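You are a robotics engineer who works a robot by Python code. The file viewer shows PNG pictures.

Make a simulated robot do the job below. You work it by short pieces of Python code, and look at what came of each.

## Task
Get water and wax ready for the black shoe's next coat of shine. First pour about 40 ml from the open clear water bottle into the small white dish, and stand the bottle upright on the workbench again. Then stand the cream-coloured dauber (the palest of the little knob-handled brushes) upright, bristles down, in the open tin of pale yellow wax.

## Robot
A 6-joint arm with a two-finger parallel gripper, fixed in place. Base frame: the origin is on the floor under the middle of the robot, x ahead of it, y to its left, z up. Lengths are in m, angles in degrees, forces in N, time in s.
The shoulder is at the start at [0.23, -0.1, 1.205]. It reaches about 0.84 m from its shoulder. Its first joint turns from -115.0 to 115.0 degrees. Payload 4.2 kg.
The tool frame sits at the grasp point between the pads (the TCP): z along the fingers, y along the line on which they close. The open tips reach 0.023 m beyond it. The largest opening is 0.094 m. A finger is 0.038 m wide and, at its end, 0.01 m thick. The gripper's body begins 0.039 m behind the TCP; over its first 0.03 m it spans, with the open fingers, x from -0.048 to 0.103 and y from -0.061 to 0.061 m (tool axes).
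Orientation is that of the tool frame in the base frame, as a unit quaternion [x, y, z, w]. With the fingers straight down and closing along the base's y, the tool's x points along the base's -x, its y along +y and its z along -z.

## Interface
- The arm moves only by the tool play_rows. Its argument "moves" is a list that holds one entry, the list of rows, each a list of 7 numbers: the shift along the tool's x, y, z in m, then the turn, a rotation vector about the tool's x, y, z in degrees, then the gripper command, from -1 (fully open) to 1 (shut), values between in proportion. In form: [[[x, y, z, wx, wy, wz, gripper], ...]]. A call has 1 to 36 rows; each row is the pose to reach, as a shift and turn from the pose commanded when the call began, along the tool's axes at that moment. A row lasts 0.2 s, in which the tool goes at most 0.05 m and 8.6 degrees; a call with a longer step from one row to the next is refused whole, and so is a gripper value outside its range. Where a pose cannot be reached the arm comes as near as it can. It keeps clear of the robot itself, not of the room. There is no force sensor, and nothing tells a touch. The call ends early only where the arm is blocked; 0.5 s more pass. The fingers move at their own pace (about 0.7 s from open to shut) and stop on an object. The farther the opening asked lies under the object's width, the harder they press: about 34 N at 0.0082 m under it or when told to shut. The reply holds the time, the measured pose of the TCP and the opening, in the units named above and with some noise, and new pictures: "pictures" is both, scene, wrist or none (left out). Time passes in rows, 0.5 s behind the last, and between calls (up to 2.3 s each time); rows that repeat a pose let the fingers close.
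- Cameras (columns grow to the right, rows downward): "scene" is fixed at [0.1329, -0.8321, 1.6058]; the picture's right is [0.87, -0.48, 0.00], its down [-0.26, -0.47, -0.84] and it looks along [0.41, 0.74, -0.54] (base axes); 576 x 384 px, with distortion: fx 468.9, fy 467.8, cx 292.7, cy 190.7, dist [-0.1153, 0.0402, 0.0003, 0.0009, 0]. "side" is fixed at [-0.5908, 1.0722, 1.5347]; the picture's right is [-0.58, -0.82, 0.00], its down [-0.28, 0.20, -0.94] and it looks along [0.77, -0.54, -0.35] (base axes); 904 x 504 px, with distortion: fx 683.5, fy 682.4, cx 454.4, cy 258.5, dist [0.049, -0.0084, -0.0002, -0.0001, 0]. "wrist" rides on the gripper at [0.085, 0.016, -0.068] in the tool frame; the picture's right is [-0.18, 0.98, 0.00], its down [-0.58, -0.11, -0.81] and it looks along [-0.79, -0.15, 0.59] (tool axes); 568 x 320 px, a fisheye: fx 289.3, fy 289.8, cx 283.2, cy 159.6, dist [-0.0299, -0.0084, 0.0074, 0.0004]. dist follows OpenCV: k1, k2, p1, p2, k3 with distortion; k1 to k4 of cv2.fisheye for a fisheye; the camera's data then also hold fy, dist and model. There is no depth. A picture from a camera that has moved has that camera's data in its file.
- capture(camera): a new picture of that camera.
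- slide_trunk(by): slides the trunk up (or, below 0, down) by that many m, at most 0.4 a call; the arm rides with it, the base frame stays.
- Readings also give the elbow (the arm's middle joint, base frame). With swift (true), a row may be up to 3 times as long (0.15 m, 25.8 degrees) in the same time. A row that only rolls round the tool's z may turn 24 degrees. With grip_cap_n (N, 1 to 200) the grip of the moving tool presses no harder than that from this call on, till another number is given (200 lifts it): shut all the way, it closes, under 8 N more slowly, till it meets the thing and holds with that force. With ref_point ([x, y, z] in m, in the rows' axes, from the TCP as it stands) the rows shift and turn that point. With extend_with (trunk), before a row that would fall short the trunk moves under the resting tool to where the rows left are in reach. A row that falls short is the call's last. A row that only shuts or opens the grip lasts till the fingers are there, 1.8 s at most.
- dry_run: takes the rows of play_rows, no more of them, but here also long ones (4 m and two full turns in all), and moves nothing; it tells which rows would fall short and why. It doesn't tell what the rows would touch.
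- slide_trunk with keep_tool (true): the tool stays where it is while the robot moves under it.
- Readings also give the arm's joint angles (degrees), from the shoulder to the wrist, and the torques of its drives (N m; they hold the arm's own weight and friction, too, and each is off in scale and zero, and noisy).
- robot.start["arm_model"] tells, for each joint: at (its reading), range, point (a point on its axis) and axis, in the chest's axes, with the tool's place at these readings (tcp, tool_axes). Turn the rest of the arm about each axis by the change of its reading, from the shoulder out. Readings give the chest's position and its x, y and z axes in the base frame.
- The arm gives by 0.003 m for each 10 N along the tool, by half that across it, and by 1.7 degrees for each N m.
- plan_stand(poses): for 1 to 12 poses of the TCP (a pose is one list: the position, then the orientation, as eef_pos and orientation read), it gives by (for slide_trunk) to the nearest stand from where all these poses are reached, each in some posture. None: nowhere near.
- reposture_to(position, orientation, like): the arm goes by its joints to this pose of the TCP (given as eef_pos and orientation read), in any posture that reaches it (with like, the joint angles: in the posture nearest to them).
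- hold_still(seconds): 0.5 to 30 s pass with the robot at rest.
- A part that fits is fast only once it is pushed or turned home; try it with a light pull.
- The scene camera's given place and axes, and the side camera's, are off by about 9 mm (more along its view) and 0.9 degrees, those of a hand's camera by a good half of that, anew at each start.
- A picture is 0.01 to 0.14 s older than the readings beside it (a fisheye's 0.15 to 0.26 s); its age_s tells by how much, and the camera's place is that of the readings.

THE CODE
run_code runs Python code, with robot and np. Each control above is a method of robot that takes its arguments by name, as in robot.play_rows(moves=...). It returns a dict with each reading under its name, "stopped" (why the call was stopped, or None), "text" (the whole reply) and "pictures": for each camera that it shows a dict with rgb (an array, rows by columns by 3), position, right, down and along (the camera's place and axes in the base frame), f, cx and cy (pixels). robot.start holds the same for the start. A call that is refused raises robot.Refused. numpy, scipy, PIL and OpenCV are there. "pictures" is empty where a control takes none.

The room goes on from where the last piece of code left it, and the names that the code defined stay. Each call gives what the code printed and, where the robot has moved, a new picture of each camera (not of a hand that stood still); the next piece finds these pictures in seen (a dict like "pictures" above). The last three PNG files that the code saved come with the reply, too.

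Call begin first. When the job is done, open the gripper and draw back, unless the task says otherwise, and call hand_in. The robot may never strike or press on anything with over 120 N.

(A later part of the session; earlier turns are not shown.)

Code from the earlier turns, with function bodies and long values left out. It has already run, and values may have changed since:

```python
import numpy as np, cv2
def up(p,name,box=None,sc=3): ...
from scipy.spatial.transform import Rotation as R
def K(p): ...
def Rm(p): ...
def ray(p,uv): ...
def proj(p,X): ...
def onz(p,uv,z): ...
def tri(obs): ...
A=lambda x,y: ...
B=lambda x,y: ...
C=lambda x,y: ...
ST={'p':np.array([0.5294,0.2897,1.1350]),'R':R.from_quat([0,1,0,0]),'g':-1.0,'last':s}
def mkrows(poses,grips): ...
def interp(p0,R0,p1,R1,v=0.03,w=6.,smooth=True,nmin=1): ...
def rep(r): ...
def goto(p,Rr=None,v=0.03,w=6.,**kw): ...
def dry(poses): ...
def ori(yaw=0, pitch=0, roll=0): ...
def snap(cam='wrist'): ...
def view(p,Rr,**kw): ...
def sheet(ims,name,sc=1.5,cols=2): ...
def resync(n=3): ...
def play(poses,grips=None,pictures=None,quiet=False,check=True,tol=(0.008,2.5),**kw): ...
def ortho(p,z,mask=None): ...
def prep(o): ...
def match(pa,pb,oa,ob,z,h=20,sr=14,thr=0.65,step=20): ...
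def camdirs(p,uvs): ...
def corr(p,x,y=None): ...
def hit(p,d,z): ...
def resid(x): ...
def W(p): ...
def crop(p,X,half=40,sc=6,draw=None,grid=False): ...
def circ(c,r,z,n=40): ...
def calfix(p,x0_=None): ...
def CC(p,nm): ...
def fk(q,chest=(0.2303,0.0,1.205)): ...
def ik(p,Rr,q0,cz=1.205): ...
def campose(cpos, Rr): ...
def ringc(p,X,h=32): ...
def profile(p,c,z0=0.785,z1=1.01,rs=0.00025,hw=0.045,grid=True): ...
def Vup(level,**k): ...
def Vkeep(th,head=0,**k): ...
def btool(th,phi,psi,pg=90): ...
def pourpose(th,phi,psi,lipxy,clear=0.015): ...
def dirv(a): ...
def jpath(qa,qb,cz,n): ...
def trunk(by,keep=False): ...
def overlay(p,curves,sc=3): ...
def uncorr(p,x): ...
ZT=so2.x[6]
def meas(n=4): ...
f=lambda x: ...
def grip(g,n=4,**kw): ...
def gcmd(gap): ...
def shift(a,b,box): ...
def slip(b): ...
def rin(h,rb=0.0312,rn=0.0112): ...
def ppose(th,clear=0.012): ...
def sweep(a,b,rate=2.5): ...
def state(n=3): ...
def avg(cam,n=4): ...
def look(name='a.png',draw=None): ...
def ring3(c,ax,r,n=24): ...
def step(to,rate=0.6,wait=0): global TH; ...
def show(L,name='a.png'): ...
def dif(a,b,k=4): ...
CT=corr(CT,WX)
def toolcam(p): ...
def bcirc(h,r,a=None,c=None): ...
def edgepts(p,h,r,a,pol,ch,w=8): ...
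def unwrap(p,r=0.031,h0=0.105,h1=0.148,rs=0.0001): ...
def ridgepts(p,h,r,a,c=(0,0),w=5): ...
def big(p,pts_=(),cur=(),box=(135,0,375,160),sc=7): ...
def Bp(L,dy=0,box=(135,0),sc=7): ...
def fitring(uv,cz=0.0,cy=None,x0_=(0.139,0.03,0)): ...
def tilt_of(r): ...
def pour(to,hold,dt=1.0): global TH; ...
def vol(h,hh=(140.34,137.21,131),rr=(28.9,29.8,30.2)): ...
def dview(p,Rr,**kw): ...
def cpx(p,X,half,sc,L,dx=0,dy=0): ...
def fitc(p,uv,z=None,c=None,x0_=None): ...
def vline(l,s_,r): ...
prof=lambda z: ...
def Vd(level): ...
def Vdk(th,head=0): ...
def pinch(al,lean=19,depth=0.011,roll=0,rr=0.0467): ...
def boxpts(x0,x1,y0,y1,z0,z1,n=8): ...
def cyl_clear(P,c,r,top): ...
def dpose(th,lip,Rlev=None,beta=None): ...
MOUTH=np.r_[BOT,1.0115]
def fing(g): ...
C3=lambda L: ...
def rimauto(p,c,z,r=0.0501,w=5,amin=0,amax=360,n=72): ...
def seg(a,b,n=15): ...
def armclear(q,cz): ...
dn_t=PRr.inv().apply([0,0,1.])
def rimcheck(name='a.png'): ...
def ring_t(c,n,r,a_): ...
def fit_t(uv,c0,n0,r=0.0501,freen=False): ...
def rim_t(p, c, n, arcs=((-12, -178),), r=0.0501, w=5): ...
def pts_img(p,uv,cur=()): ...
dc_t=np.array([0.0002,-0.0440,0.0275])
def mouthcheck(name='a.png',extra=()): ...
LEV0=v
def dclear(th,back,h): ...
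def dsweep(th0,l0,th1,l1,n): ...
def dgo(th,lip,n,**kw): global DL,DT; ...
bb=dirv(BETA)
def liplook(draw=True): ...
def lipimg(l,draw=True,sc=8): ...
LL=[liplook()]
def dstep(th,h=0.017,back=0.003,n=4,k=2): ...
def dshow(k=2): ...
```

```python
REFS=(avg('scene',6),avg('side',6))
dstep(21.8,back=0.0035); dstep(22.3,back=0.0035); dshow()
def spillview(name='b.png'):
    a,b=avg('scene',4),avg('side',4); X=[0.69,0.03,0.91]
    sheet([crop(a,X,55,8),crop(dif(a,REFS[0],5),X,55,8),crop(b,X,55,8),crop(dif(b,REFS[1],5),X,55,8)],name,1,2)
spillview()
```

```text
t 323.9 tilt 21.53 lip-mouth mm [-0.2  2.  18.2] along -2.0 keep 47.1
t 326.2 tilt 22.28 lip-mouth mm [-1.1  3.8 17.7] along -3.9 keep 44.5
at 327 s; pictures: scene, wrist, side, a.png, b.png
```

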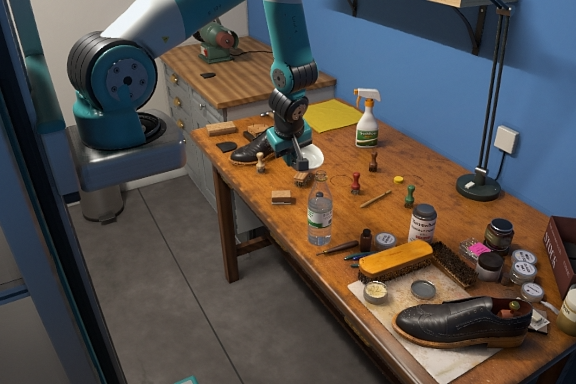

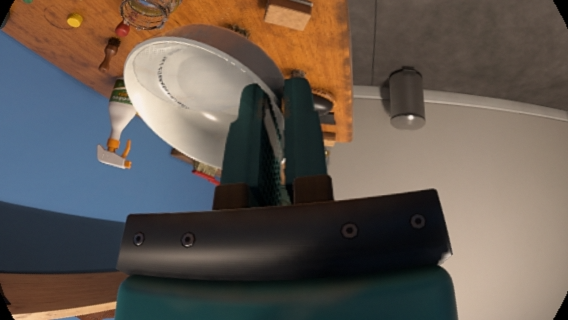

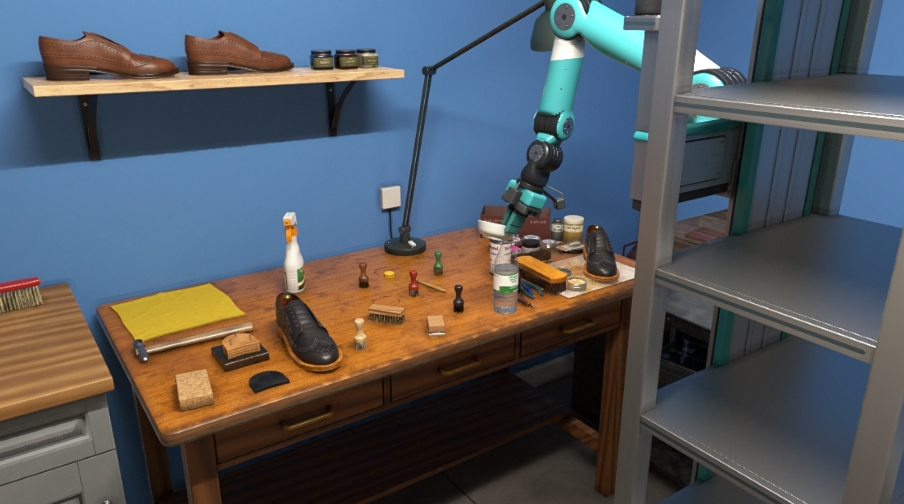

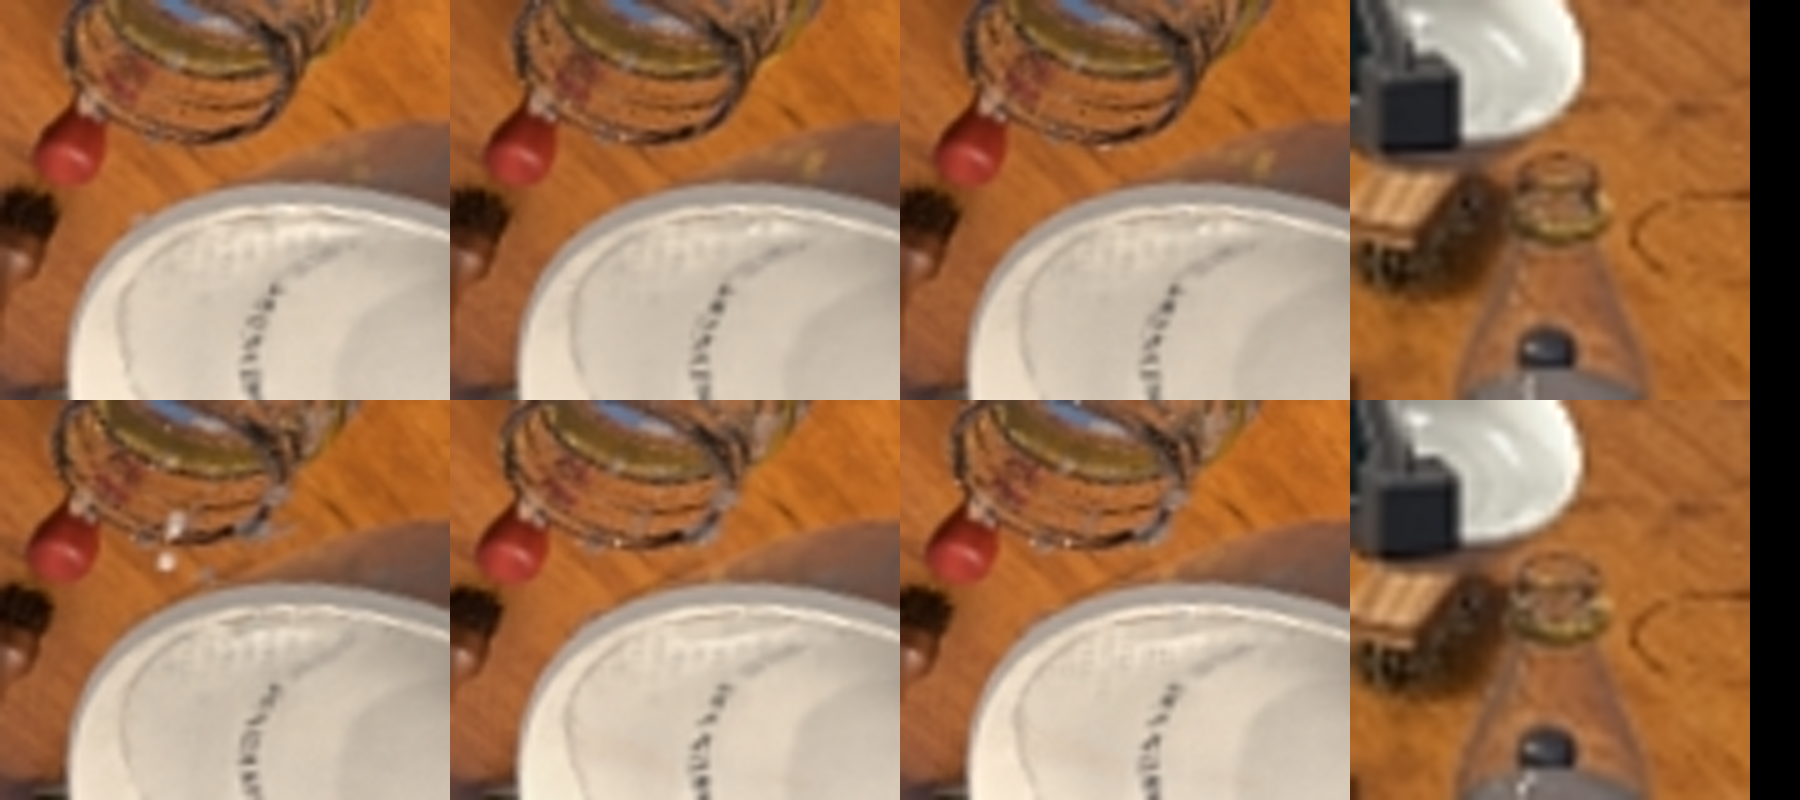

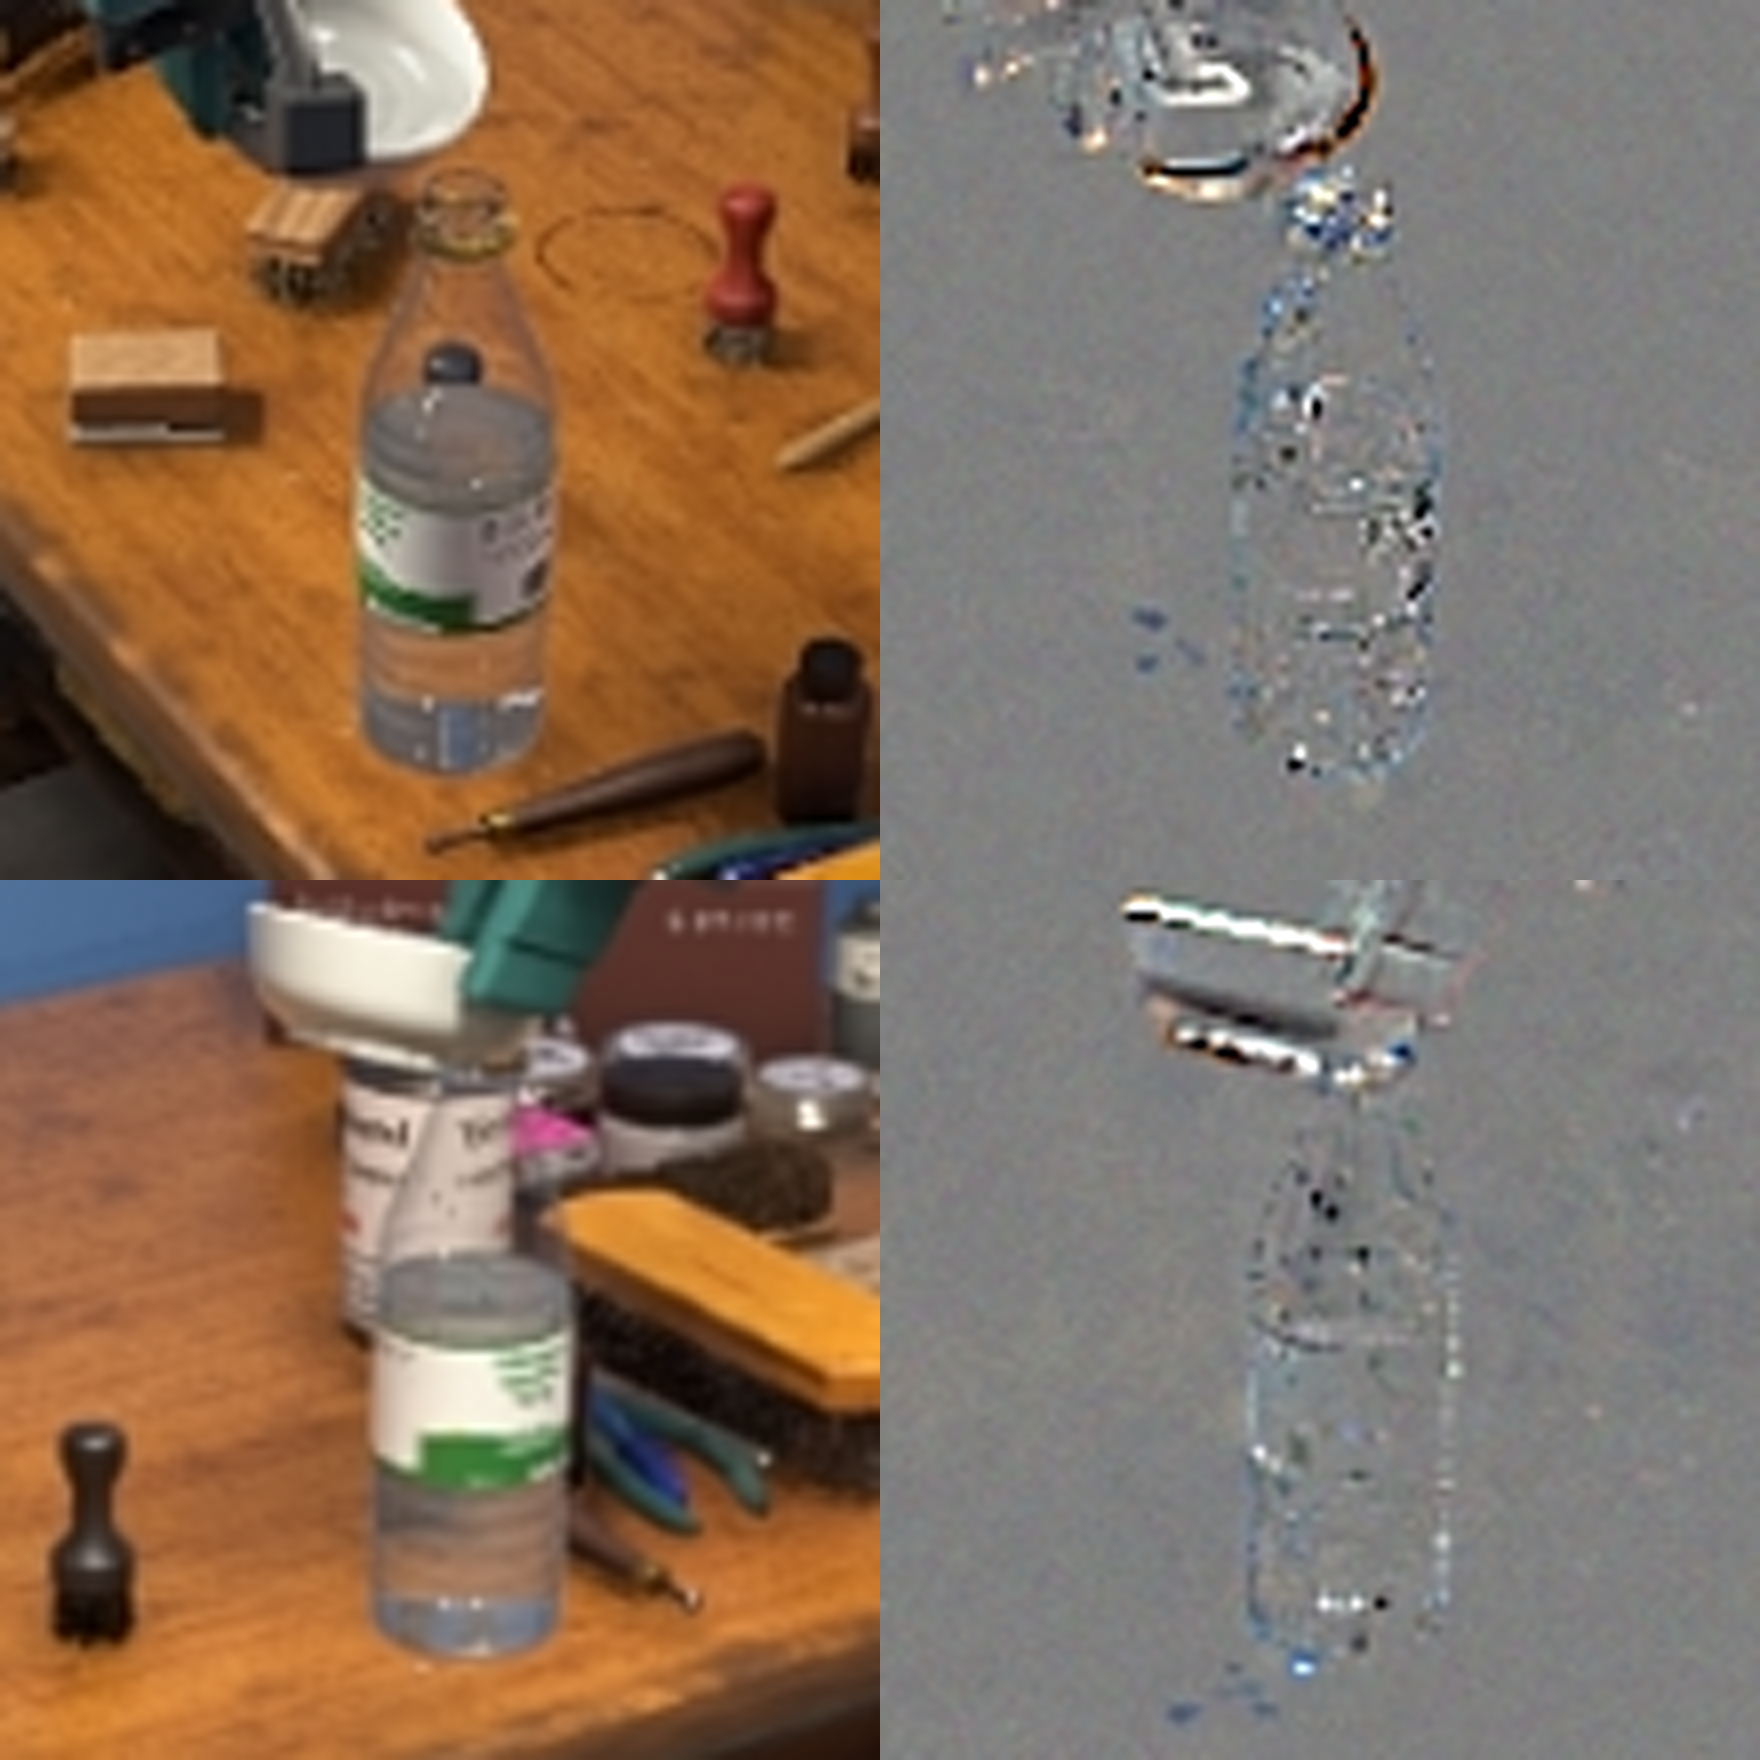

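```python
l=LL[-1]; now=avg('wrist',3)
sheet([big(l['fs'][0],cur=l['cur'],box=(112,0,192,62),sc=11),big(l['fs'][1],box=(112,0,192,62),sc=11),big(now,box=(112,0,192,62),sc=11),big(LL[-2]['fs'][0],cur=LL[-2]['cur'],box=(112,0,192,62),sc=11)],'a.png',1,2)
p_,R_=np.array(ST['last']['eef_pos']),R.from_quat(ST['last']['orientation'])
cam=dict(CT); cam['position']=p_+R_.apply(CT['position']); cam['right'],cam['down'],cam['along']=(R_.as_matrix()@Rm(CT)).T
tt=np.array([-bb[1],bb[0],0]); print('cam rel (along,tang,z)',(cam['position']-MOUTH)@bb,(cam['position']-MOUTH)@tt,cam['position'][2]-MOUTH[2])
for q in [(165,160),(177,122),(205,175),(245,127),(278,97),(283,130),(145,143),(175,78)]:
    uv=((q[0]+.5)/5-.5+110,(q[1]+.5)/5-.5)
    print(q,[(h,np.round([(onz(cam,uv,MOUTH[2]+h)-MOUTH)@bb*1e3,(onz(cam,uv,MOUTH[2]+h)-MOUTH)@tt*1e3],1).tolist()) for h in (0,0.004,0.008,0.012)])
a=avg('scene',1)
for q in [(1150,617),(1147,662),(1190,650)]:
    X=onz(a,cpx(a,[0.69,0.03,0.91],55,8,[q],880)[0],ZT); print(X,(X-MOUTH)@bb,(X-MOUTH)@tt)
```

```text
cam rel (along,tang,z) 0.034756973787941424 -0.11652510617472622 0.08459112508360223
(165, 160) [(0, [-9.1, 13.7]), (0.004, [-7.0, 7.5]), (0.008, [-5.0, 1.4]), (0.012, [-2.9, -4.8])]
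(177, 122) [(0, [-6.2, 6.5]), (0.004, [-4.3, 0.7]), (0.008, [-2.3, -5.1]), (0.012, [-0.4, -11.0])]
(205, 175) [(0, [-13.8, 12.3]), (0.004, [-11.5, 6.2]), (0.008, [-9.2, 0.1]), (0.012, [-6.9, -6.0])]
(245, 127) [(0, [-11.7, 1.1]), (0.004, [-9.5, -4.5]), (0.008, [-7.3, -10.0]), (0.012, [-5.1, -15.6])]
(278, 97) [(0, [-11.0, -6.0]), (0.004, [-8.8, -11.2]), (0.008, [-6.7, -16.5]), (0.012, [-4.5, -21.7])]
(283, 130) [(0, [-14.7, -1.9]), (0.004, [-12.3, -7.3]), (0.008, [-10.0, -12.7]), (0.012, [-7.7, -18.2])]
(145, 143) [(0, [-5.8, 12.8]), (0.004, [-3.9, 6.7]), (0.008, [-2.0, 0.6]), (0.012, [-0.0, -5.6])]
(175, 78) [(0, [-1.9, 0.2]), (0.004, [-0.2, -5.3]), (0.008, [1.6, -10.8]), (0.012, [3.3, -16.4])]
[0.6669 0.1052 0.7998] -0.08804344607963425 0.008299702973833674
[0.6528 0.0826 0.7998] -0.07168017522133986 -0.0126665007939056
[0.6693 0.0811 0.7998] -0.06454782568985937 0.0023607821859773807
at 327 s; pictures: a.png
```

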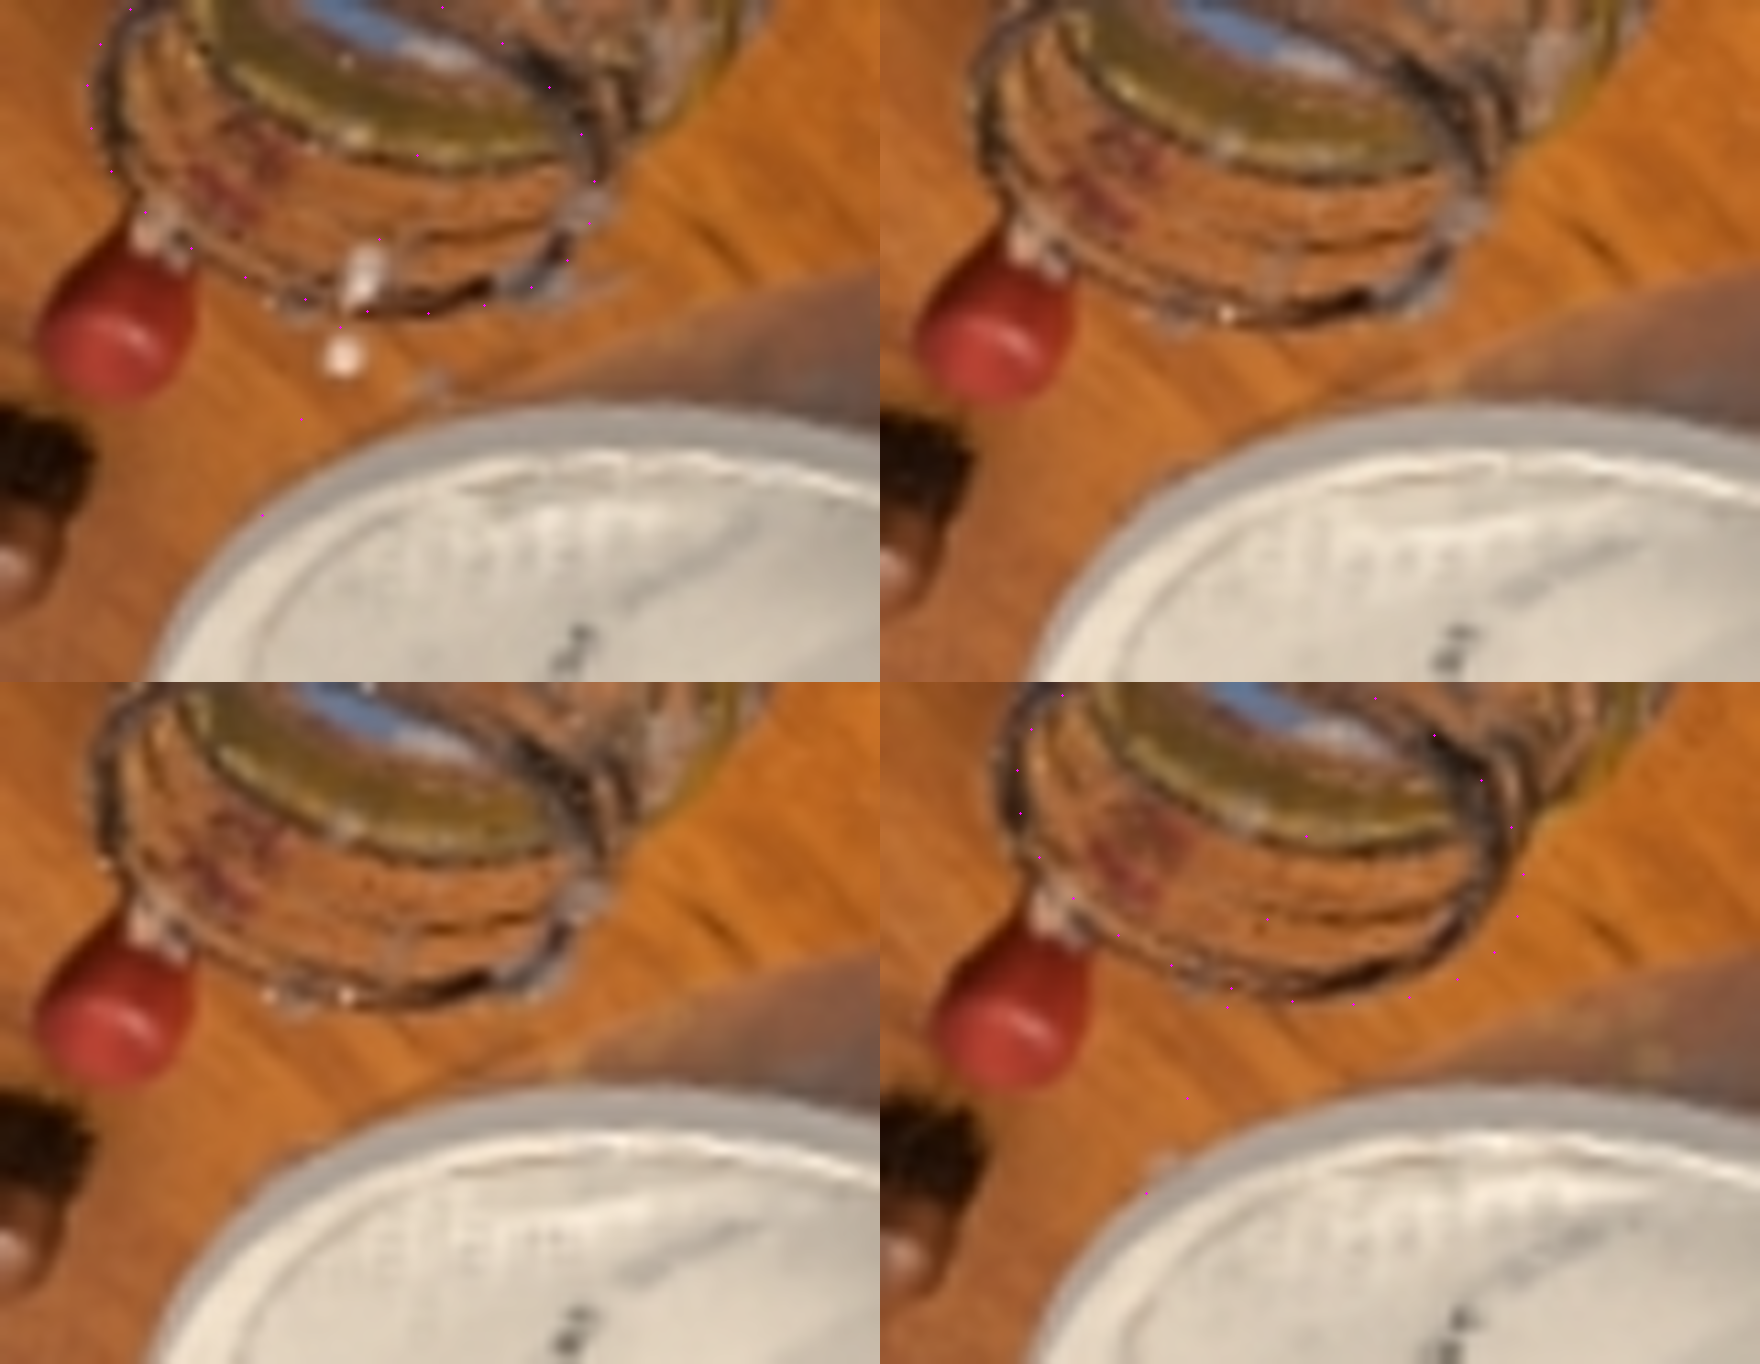

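```python
print([(h,dclear(21.5,-0.003,h)) for h in (0.018,0.02,0.022,0.024)])
dgo(21.0,MOUTH-0.0035*bb+[0,0,0.0225],5,quiet=True)
dgo(21.0,MOUTH+0.003*bb+[0,0,0.0218],8,quiet=True)
ST['last']=robot.hold_still(seconds=1.5)
l=liplook(); REFS=(avg('scene',6),avg('side',6))
sheet([lipimg(l),crop(l['a'],MOUTH+[0,0,0.0],25,16)],'a.png',1,2)
```

```text
[(0.018, np.float64(0.0)), (0.02, np.float64(0.0012)), (0.022, np.float64(0.0029)), (0.024, np.float64(0.0045))]
t 331.9 tilt 21.09 lip-mouth mm [ 0.7 -2.8 23.5] along 2.8 keep 48.7
at 332 s; pictures: scene, wrist, side, a.png
```

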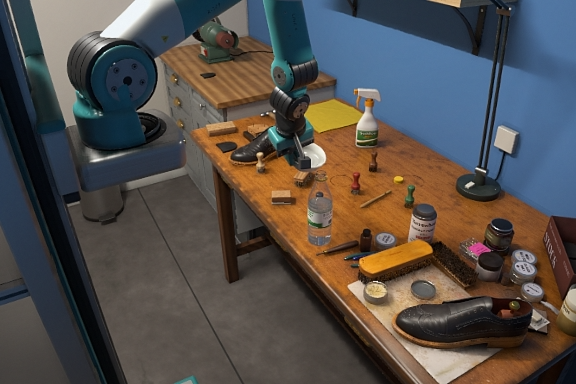

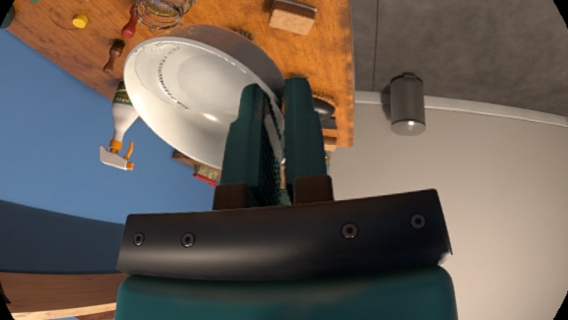

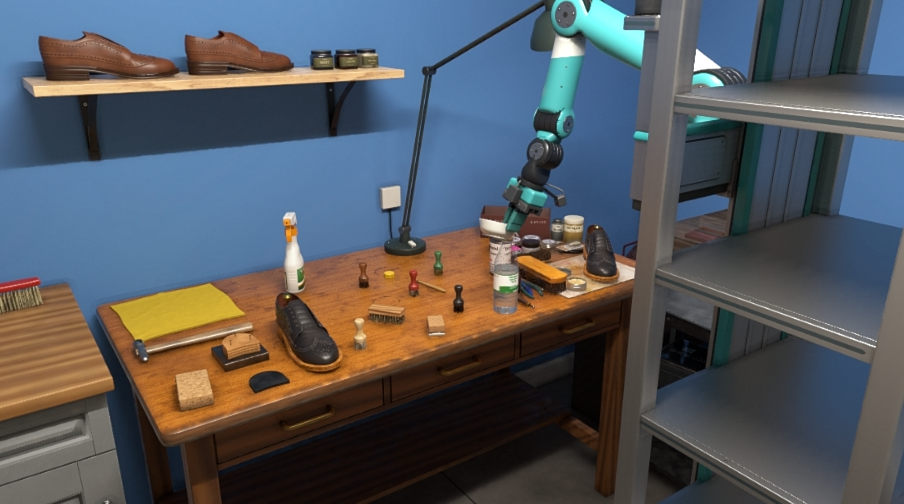

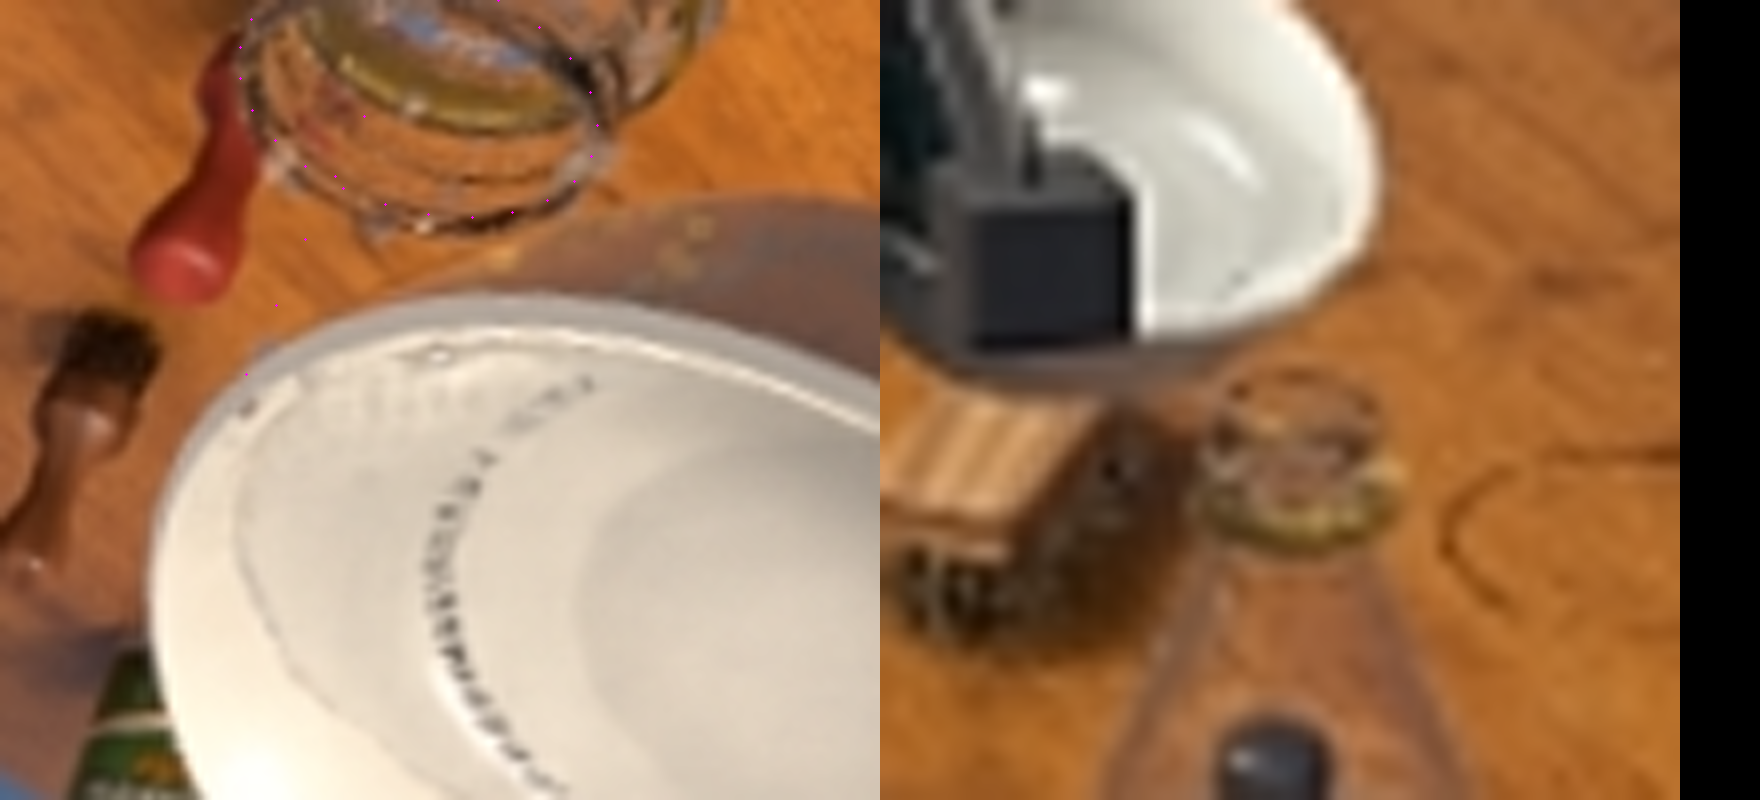

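```python
LIPP=MOUTH+0.003*bb+[0,0,0.021]
def creep(ths,n=2):
    fs=[]
    for th in ths:
        r=dgo(th,LIPP,n,quiet=True); f_=avg('wrist',1); nb=R.from_quat(r['orientation']).apply(dn_t); f_['th']=np.degrees(np.arccos(nb[2])); fs.append(f_)
    ST['last']=robot.hold_still(seconds=0.5); f_=avg('wrist',1); f_['th']=0; fs.append(f_)
    ims=[]
    for f_ in fs:
        im=big(f_,box=(115,0,200,62),sc=7); cv2.putText(im,'%.2f'%f_['th'],(5,425),0,0.7,(0,0,255),2); ims.append(im)
    sheet(ims,'a.png',1,3); return fs
dgo(21.8,LIPP,6,quiet=True)
F1=creep([22.0,22.2,22.4,22.6,22.8])
spillview()
```

```text
at 340 s; pictures: scene, wrist, side, a.png, b.png
```

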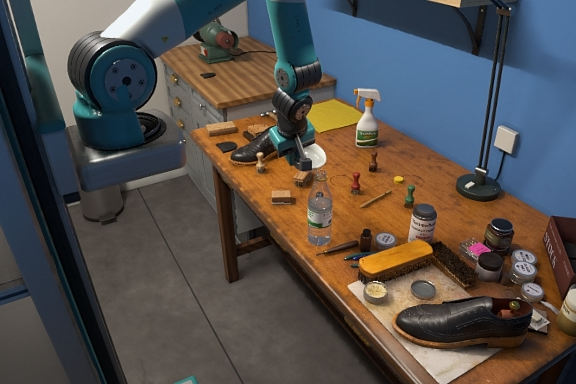

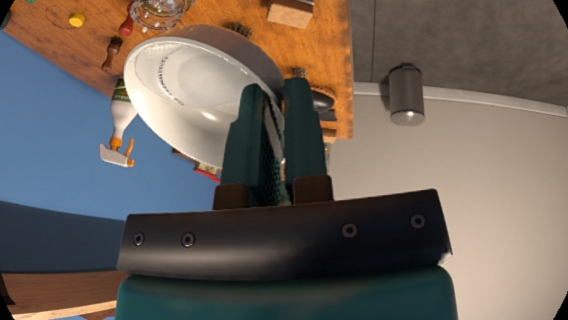

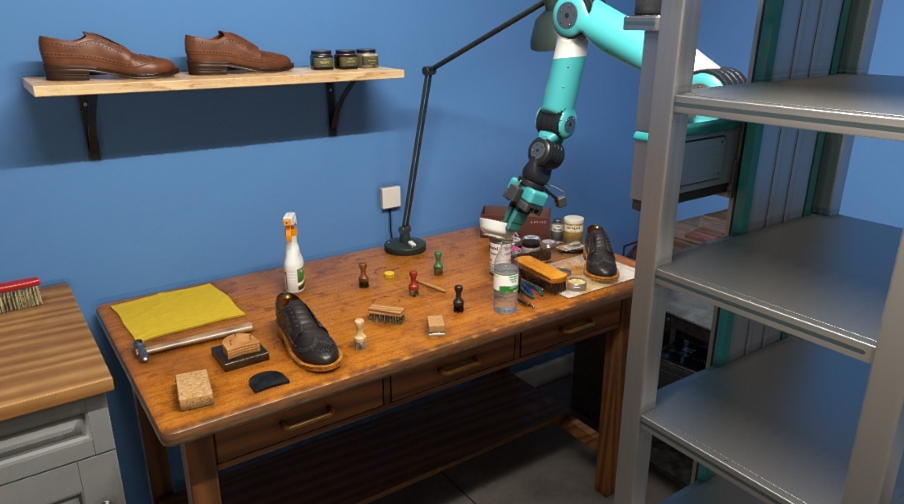

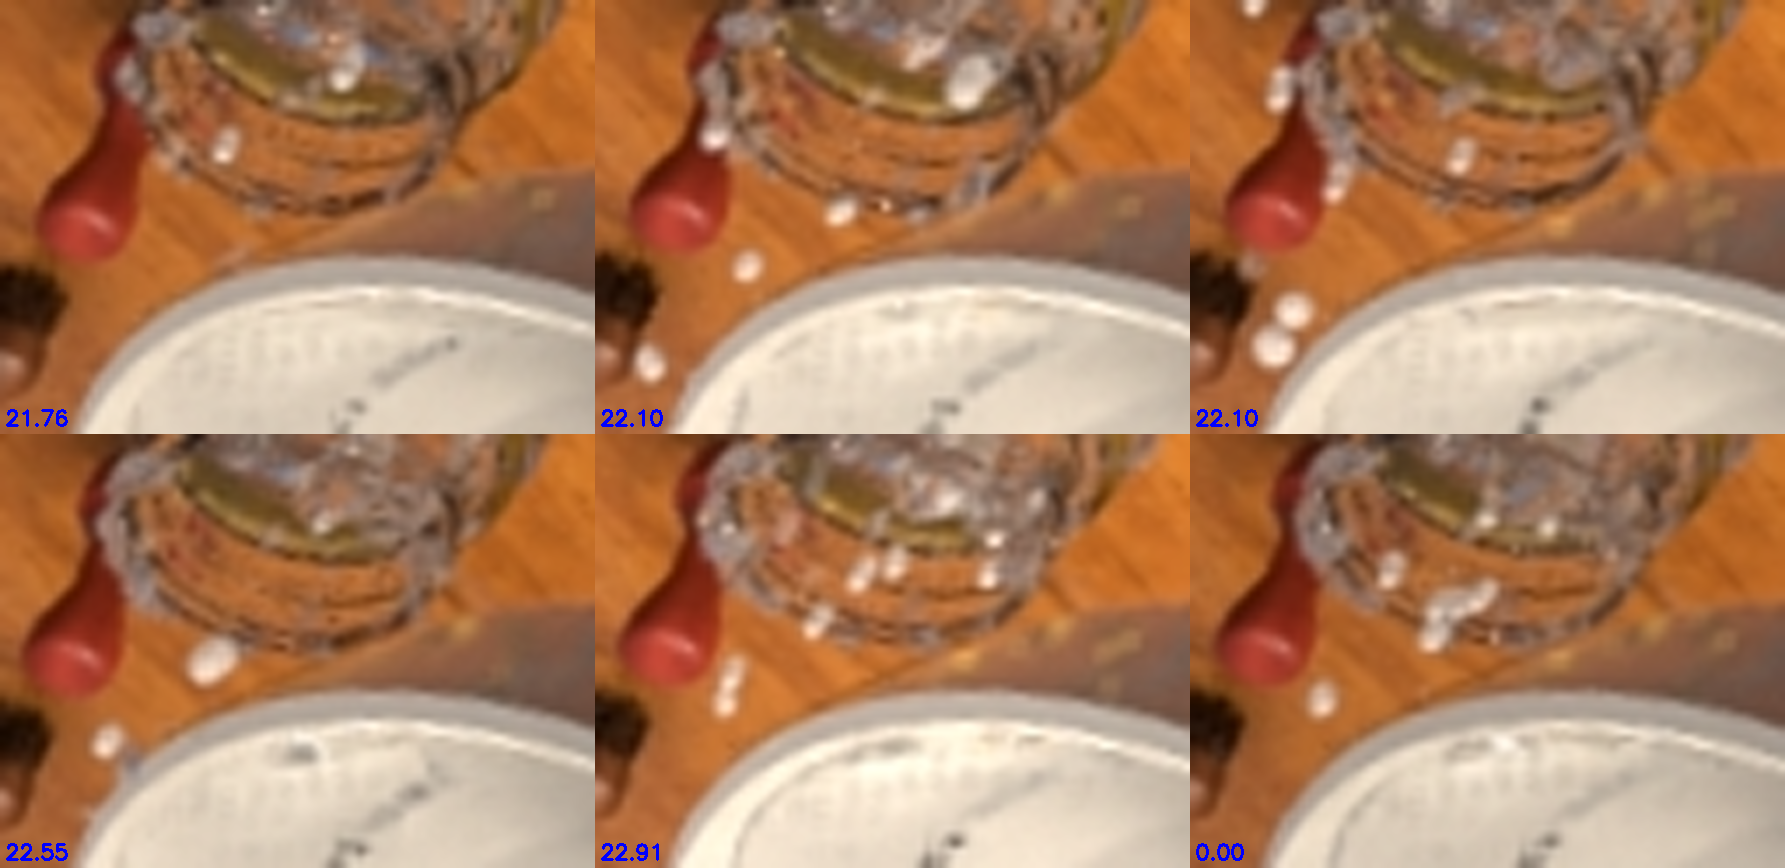

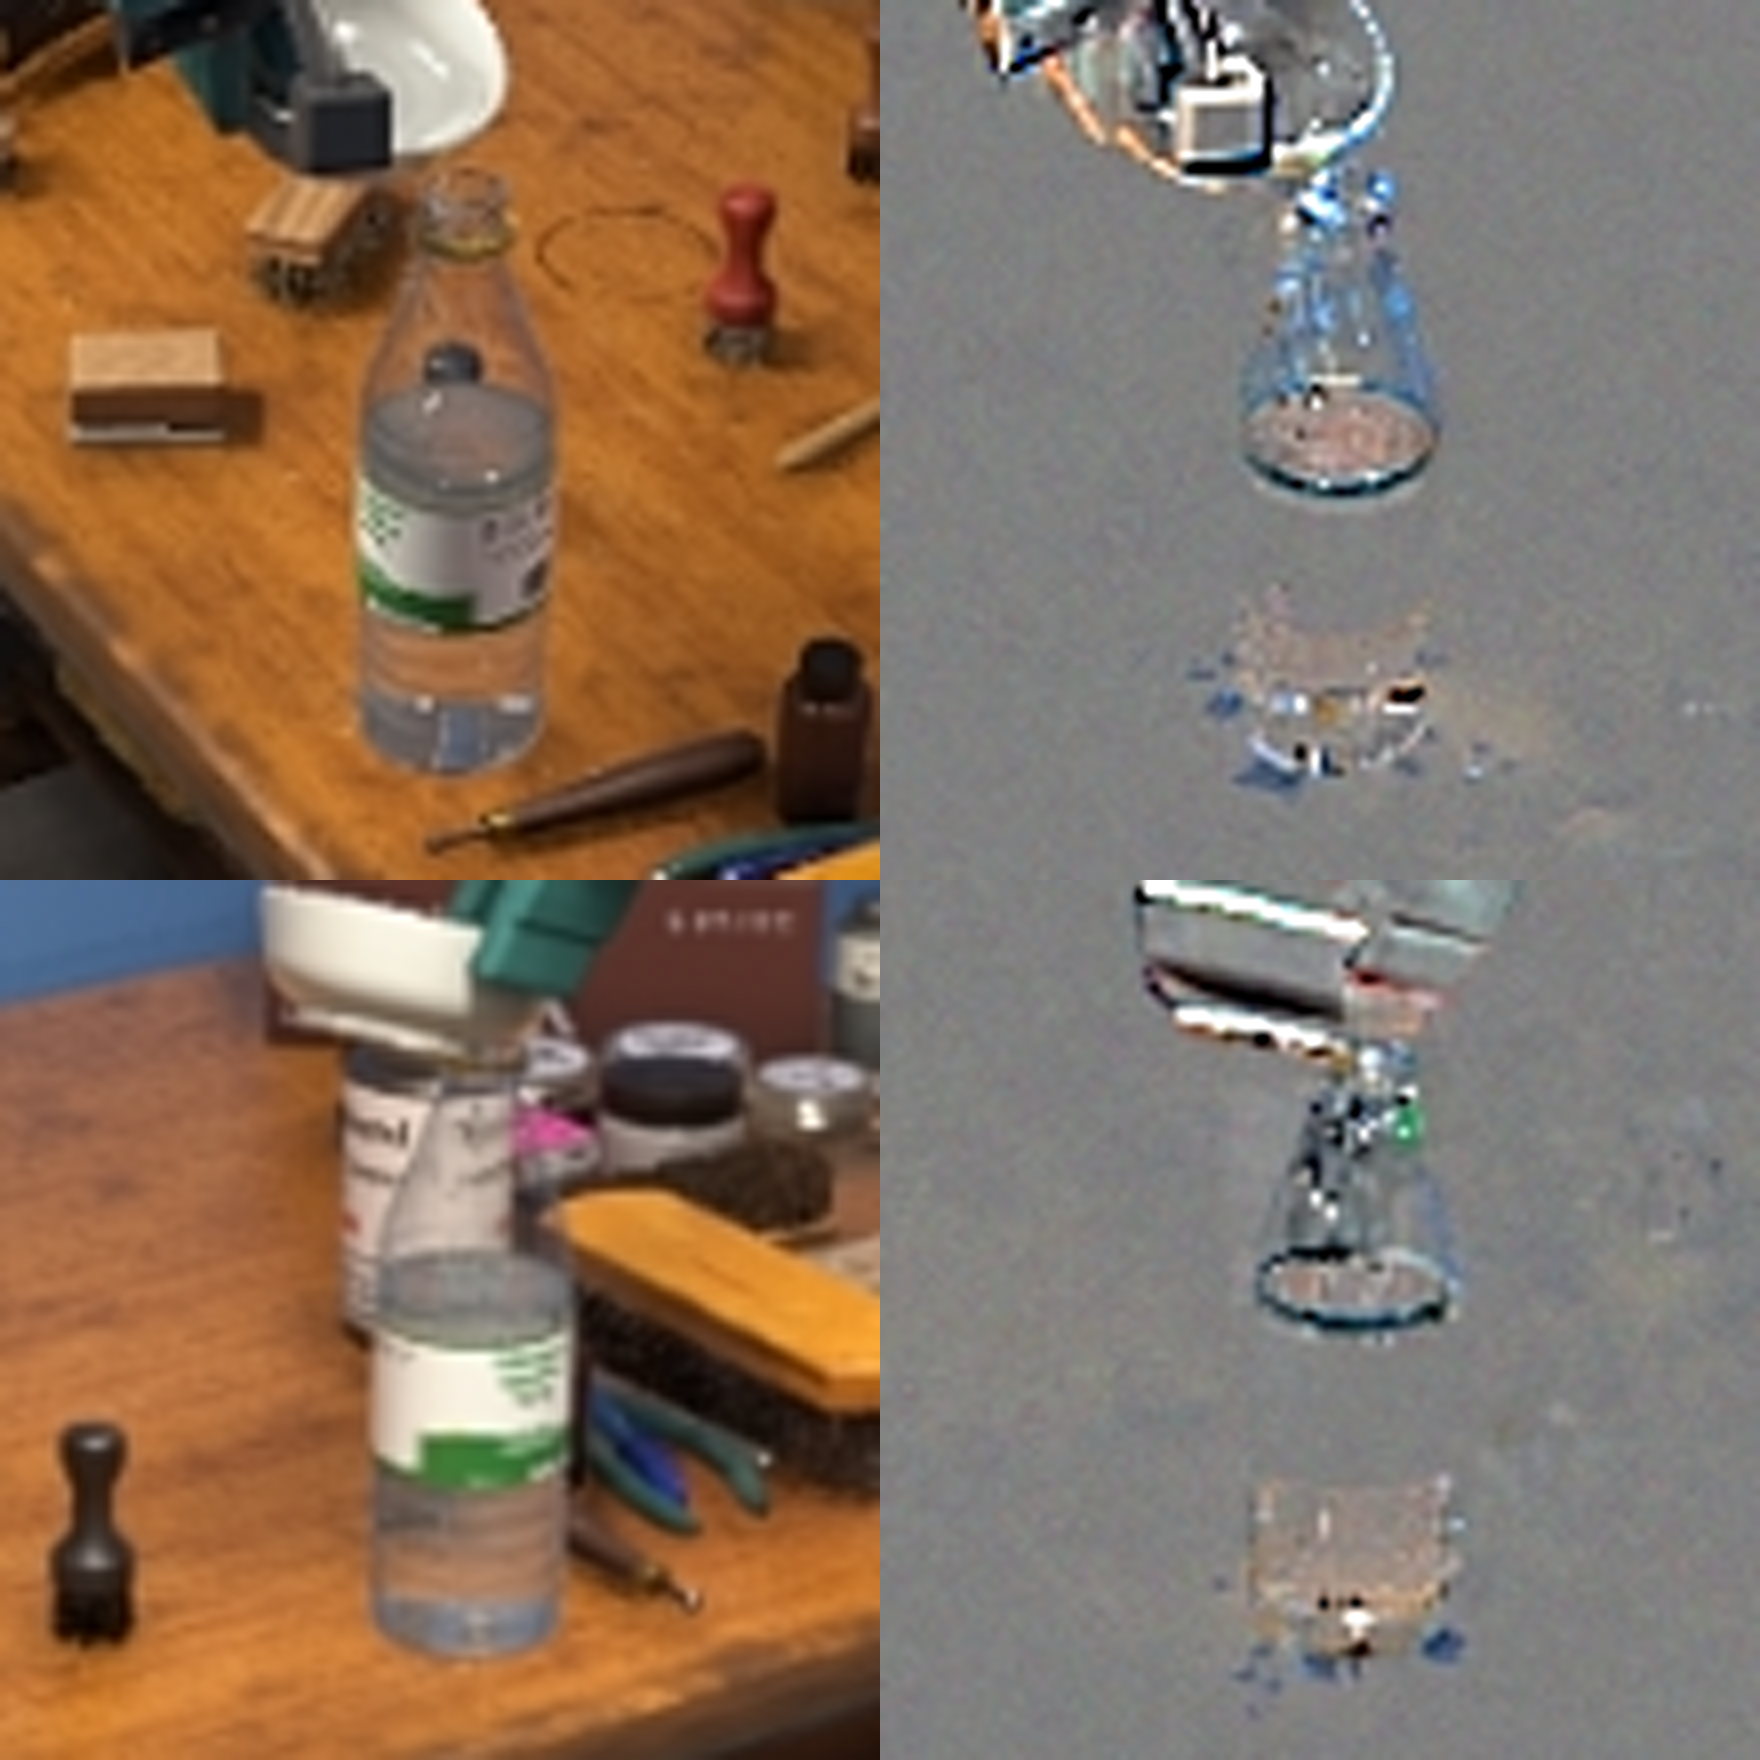

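```python
dgo(18.0,MOUTH+0.001*bb+[0,0,0.027],4,quiet=True,check=False)
ST['last']=robot.hold_still(seconds=1)
dgo(0,MOUTH+[0,0,0.065],22)
ST['last']=robot.hold_still(seconds=4)
v,p_,R_=mouthcheck('c.png'); LEV1=avg('wrist',4)
sheet([big(LEV0,box=(115,15,255,175),sc=6),big(LEV1,box=(115,15,255,175),sc=6)],'a.png',1,2)
spillview()
```

```text
t 348.2 pos [0.621, 0.0663, 1.0872] err mm [-0.6  1.3 -1. ] deg [0.14 0.28 0.08] gap 0.0067 q [-27.6, 54.1, 0.0, 120.3, 7.9, -11.3, -64.0] elbow [0.4989, 0.0407, 1.5627]
in hand [ 0.0001 -0.044   0.0282] [ 0.0105 -0.3152 -0.949 ] tilt 0.44
at 353 s; pictures: scene, wrist, side, c.png, a.png, b.png
```

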